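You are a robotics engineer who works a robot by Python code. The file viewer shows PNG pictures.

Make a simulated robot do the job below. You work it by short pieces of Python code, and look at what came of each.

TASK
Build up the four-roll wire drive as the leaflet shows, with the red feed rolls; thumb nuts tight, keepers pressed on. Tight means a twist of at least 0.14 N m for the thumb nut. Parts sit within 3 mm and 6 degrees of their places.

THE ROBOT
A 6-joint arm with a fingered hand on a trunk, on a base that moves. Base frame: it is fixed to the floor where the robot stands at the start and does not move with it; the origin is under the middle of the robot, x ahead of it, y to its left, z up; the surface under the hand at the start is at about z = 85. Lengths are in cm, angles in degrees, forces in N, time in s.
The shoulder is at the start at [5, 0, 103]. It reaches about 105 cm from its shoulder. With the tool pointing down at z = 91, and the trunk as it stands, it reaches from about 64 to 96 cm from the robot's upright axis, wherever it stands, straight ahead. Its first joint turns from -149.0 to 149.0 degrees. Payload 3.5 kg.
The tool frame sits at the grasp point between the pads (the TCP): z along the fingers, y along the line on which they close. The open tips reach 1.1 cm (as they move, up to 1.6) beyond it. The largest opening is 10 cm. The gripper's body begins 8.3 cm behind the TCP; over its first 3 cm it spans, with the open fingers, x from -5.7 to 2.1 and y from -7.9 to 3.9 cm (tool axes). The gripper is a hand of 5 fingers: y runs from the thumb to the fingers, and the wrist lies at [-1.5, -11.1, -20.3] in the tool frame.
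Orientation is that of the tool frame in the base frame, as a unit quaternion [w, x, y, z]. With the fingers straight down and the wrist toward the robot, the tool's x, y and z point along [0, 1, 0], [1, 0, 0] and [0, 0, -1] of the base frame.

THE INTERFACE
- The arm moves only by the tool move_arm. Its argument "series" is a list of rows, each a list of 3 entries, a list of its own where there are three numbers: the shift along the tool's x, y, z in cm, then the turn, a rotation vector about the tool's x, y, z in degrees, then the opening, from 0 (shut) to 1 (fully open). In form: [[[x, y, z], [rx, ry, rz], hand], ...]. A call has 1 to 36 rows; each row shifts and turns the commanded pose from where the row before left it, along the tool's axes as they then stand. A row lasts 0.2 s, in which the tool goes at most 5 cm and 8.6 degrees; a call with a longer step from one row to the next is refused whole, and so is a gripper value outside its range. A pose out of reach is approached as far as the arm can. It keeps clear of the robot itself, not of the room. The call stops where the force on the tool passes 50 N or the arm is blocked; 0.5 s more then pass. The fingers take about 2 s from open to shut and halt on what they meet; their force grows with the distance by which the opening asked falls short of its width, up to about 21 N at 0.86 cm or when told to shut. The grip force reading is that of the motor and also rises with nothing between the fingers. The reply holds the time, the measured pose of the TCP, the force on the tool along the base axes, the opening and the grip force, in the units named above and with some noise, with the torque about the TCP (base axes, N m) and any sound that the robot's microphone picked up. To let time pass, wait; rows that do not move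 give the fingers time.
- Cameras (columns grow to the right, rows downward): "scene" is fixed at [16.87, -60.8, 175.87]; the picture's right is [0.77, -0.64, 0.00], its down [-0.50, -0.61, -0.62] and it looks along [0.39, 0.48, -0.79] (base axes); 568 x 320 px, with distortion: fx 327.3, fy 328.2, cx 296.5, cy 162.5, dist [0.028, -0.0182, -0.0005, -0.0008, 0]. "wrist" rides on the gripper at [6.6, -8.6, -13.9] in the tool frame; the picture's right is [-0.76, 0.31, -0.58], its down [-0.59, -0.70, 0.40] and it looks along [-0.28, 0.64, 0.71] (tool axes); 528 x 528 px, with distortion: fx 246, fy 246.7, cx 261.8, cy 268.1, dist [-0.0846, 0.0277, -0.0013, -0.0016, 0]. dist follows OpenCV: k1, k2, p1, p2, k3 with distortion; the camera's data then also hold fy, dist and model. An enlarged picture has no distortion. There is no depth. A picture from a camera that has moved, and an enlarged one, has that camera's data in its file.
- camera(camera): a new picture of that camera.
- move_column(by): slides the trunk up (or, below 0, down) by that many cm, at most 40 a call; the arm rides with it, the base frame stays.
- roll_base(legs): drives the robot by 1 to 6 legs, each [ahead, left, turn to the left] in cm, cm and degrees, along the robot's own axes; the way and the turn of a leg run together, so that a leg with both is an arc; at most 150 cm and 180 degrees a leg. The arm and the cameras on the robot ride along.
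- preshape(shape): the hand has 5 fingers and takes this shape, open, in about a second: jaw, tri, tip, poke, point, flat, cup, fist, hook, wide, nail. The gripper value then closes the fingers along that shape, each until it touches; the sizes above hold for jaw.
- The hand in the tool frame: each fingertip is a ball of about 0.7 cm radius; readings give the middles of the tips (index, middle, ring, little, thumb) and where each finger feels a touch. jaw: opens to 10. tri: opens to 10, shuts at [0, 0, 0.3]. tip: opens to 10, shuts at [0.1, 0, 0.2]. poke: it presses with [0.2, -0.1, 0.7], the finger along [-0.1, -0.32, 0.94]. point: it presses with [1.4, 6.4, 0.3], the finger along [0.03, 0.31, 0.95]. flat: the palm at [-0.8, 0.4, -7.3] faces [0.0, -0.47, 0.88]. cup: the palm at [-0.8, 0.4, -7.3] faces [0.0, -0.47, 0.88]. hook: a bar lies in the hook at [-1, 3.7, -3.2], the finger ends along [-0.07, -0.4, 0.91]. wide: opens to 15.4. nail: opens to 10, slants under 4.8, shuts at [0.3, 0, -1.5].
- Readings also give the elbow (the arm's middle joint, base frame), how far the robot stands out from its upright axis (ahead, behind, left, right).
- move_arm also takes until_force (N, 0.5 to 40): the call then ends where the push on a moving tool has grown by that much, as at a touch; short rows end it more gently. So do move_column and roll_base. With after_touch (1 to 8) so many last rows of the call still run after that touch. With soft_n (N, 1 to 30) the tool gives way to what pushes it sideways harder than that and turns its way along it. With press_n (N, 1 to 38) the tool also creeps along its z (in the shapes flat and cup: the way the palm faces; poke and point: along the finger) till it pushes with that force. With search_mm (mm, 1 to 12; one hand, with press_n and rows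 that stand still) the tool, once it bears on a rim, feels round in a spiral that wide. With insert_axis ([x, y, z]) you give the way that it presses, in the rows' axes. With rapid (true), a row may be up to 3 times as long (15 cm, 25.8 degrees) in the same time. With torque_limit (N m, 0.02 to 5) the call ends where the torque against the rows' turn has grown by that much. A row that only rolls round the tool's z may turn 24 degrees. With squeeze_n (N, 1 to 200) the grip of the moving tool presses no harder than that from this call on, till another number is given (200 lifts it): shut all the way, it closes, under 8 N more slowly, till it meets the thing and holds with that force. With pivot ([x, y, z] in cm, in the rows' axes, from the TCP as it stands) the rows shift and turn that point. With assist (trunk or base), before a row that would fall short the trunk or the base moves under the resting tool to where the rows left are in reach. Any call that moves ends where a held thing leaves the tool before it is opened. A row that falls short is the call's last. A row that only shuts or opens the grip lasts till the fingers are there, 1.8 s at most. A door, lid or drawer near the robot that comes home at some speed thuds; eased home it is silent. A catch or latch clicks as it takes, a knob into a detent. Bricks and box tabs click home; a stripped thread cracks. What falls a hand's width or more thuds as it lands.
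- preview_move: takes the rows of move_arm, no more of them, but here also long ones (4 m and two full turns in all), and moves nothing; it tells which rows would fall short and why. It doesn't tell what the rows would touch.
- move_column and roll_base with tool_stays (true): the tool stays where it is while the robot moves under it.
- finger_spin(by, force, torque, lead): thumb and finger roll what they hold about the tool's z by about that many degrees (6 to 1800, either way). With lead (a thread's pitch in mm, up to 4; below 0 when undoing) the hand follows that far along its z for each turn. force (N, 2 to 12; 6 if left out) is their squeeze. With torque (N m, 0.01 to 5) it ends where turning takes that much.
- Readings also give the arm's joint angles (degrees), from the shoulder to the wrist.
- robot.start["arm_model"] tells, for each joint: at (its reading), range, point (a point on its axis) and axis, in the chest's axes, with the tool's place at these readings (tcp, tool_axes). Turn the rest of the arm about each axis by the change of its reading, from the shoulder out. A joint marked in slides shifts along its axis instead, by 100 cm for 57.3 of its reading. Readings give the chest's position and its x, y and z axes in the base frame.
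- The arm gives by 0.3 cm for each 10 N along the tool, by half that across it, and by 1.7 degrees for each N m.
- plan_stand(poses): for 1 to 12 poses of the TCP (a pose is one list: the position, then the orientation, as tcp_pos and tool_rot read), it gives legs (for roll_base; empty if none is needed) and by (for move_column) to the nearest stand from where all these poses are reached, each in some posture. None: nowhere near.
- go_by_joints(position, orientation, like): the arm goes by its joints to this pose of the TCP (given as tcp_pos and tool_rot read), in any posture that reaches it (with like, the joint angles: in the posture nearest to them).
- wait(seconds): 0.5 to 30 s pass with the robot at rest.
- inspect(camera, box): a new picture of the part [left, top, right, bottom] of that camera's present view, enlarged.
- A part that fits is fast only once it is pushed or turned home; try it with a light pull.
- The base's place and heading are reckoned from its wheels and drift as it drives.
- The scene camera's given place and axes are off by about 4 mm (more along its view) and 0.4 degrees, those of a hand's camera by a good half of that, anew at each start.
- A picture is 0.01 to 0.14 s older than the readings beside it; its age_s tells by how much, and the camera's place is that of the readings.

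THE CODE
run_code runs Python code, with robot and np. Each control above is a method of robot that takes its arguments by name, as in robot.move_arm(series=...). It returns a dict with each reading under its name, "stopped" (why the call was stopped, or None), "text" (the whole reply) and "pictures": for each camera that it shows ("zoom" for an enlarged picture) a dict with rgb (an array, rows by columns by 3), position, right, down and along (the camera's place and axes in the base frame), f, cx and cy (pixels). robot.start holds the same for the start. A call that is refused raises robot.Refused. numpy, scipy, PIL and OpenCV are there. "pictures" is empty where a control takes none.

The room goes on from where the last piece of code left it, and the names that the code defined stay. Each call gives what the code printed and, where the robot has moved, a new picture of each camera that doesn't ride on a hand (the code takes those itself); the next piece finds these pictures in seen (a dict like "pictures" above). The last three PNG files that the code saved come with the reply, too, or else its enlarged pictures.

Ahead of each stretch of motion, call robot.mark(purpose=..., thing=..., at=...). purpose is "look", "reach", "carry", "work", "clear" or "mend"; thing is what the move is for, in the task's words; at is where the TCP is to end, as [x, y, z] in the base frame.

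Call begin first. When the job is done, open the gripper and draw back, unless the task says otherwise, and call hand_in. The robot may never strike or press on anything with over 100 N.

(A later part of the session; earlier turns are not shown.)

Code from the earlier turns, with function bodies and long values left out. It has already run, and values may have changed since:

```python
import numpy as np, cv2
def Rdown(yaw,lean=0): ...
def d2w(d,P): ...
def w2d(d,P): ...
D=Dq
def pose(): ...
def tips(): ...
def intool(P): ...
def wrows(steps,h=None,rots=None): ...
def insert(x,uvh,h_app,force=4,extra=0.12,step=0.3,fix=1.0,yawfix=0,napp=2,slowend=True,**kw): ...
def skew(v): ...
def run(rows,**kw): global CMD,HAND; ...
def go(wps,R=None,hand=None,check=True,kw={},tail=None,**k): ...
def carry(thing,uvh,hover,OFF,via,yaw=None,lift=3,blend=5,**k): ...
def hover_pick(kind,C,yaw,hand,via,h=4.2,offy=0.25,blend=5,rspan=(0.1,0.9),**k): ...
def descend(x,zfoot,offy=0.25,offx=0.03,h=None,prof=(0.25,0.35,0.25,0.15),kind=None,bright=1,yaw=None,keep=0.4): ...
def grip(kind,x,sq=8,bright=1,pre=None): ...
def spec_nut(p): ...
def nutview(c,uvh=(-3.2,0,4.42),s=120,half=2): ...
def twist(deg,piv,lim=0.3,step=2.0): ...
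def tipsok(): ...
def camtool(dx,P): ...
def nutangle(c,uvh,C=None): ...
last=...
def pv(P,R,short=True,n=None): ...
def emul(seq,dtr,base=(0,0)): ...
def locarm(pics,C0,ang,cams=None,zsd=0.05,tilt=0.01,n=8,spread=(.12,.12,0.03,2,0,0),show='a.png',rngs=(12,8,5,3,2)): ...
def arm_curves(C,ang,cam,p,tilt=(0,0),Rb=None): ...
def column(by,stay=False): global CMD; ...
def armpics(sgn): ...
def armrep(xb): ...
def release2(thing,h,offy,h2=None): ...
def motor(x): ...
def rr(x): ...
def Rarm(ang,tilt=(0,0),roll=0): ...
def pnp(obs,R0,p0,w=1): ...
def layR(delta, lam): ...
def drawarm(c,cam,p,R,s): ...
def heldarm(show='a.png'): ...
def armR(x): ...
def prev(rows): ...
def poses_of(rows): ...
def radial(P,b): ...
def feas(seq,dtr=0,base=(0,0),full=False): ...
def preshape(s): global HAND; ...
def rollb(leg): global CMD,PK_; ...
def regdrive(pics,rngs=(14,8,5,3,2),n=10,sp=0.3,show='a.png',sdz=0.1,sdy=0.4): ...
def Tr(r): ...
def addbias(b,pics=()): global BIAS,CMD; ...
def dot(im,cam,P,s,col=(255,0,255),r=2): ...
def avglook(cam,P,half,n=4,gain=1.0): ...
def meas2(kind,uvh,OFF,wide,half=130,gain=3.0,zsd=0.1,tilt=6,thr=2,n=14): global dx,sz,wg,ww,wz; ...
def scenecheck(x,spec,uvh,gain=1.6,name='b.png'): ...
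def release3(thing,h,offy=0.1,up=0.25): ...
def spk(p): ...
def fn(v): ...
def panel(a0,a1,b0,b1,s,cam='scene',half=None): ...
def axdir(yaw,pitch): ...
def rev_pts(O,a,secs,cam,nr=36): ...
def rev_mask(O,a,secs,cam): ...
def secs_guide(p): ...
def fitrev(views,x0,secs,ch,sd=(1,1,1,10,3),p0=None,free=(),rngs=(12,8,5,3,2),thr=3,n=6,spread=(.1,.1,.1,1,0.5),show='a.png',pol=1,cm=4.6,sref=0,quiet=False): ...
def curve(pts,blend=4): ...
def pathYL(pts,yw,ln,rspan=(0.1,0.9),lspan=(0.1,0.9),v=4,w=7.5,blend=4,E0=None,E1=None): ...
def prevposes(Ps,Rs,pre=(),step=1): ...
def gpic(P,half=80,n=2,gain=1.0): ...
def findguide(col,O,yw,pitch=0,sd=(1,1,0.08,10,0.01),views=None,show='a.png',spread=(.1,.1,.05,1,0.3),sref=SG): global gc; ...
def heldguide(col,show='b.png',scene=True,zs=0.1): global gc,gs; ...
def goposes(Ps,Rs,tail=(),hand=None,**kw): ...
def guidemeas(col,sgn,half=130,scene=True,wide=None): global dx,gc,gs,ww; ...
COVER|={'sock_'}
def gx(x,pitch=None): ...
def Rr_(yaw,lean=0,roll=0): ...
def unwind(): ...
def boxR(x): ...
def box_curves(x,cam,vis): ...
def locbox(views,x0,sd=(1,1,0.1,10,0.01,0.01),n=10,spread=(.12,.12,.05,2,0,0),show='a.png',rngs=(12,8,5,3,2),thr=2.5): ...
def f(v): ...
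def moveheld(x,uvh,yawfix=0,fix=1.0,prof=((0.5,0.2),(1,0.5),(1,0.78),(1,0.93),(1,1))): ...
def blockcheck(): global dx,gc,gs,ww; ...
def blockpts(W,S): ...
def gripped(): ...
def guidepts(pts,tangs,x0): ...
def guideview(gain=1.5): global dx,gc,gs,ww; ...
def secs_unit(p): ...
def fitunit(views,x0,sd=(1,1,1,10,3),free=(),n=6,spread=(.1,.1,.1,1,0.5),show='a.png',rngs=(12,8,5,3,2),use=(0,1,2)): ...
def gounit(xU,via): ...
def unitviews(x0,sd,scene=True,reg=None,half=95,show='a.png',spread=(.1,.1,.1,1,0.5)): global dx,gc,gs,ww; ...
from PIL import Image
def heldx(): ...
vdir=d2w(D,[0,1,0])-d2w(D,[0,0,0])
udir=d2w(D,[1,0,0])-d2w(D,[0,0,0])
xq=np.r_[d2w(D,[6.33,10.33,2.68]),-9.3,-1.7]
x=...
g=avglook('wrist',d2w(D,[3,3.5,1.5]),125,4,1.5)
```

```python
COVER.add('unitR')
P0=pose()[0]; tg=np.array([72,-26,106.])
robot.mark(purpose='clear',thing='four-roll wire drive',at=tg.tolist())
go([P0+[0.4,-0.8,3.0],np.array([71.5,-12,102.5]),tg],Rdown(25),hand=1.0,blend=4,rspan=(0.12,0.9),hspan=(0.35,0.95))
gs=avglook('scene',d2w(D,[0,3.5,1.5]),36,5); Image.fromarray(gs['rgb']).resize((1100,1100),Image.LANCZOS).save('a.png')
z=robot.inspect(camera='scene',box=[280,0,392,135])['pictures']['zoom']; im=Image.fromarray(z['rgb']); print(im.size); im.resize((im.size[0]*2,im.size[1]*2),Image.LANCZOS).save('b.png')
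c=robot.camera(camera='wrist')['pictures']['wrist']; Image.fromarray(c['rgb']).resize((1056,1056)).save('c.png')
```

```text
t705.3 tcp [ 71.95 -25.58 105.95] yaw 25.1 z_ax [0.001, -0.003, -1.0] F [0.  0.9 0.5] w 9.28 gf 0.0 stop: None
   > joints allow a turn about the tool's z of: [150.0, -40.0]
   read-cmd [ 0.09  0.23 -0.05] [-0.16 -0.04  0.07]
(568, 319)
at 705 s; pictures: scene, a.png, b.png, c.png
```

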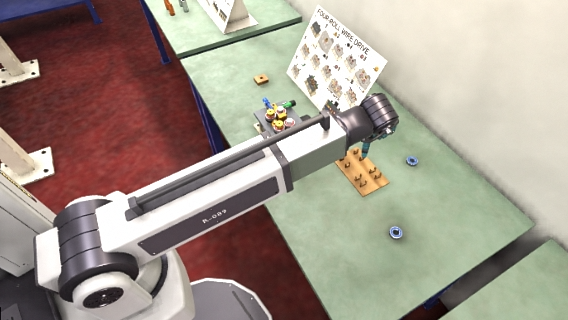

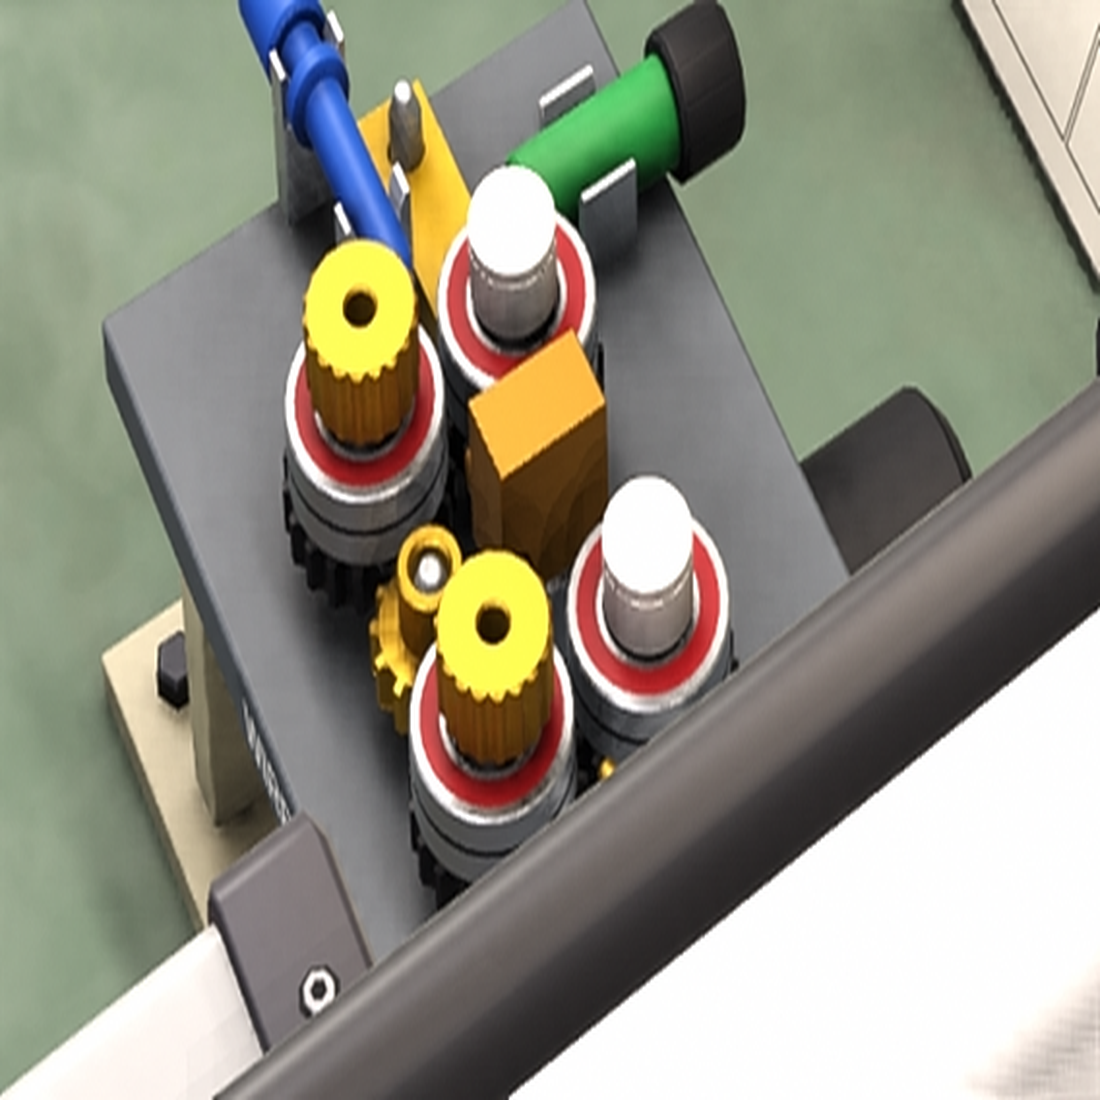

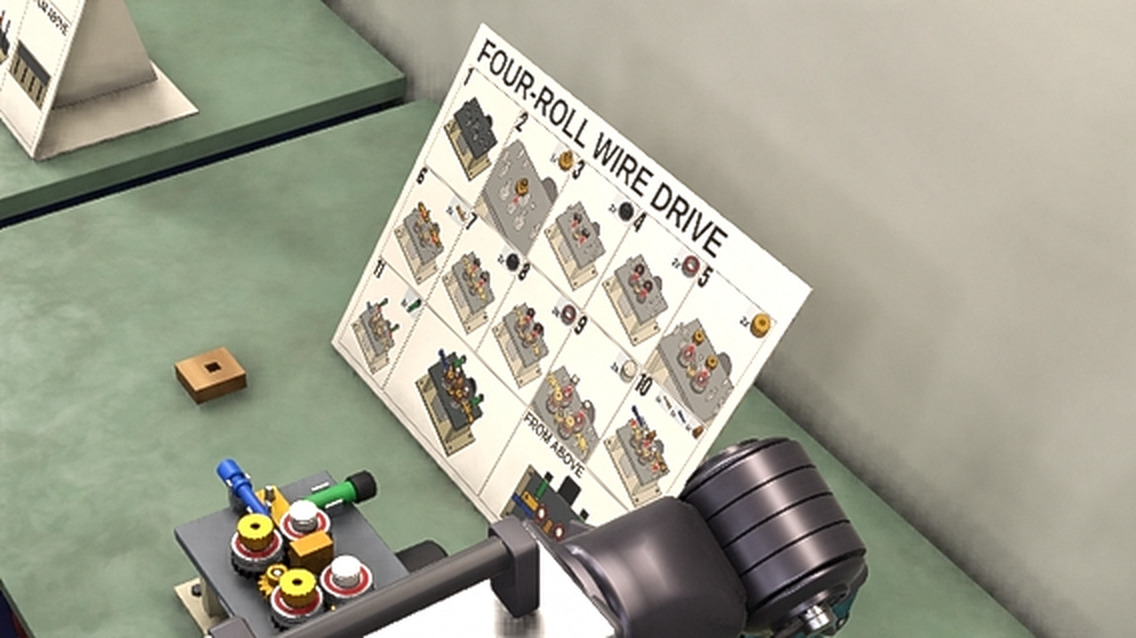

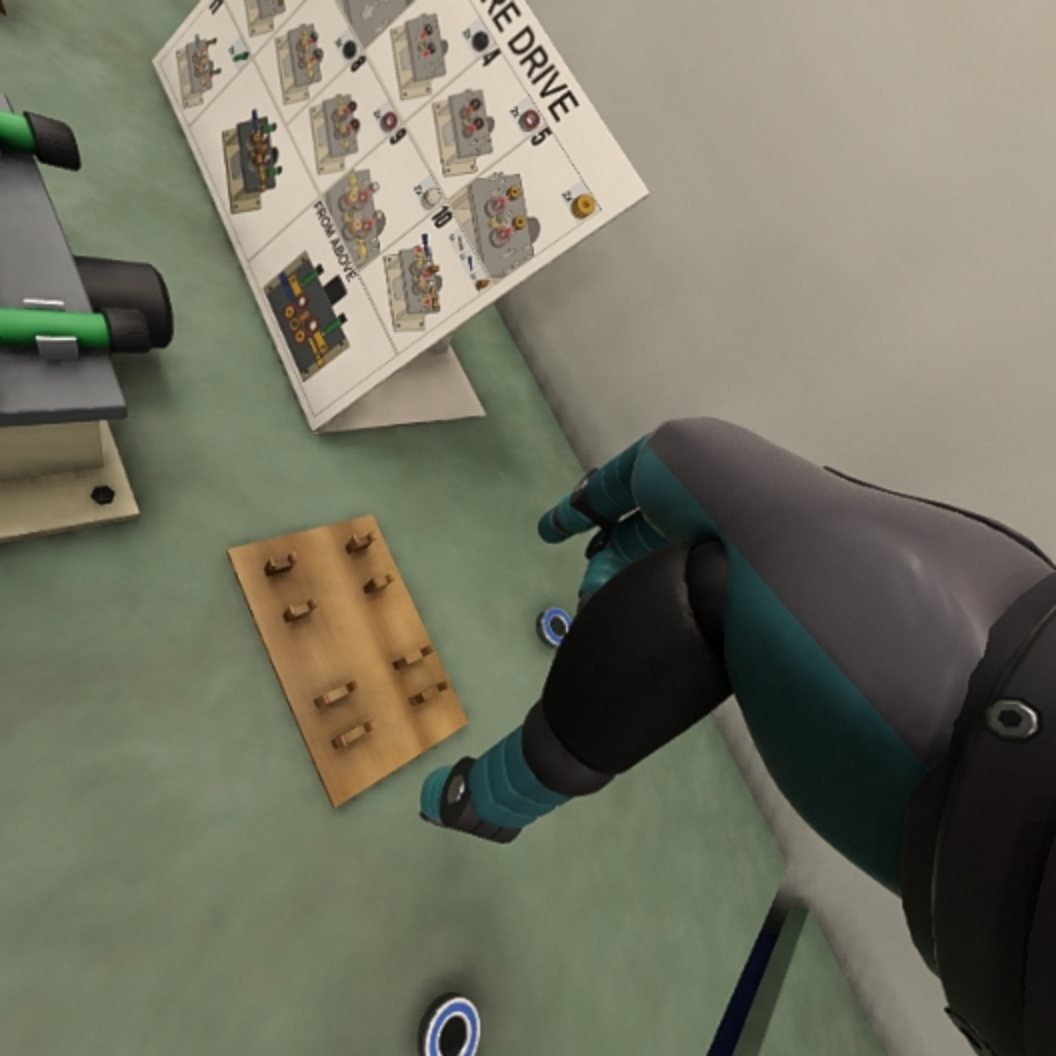

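Request:
hand_in()

```text
Handed in.
```

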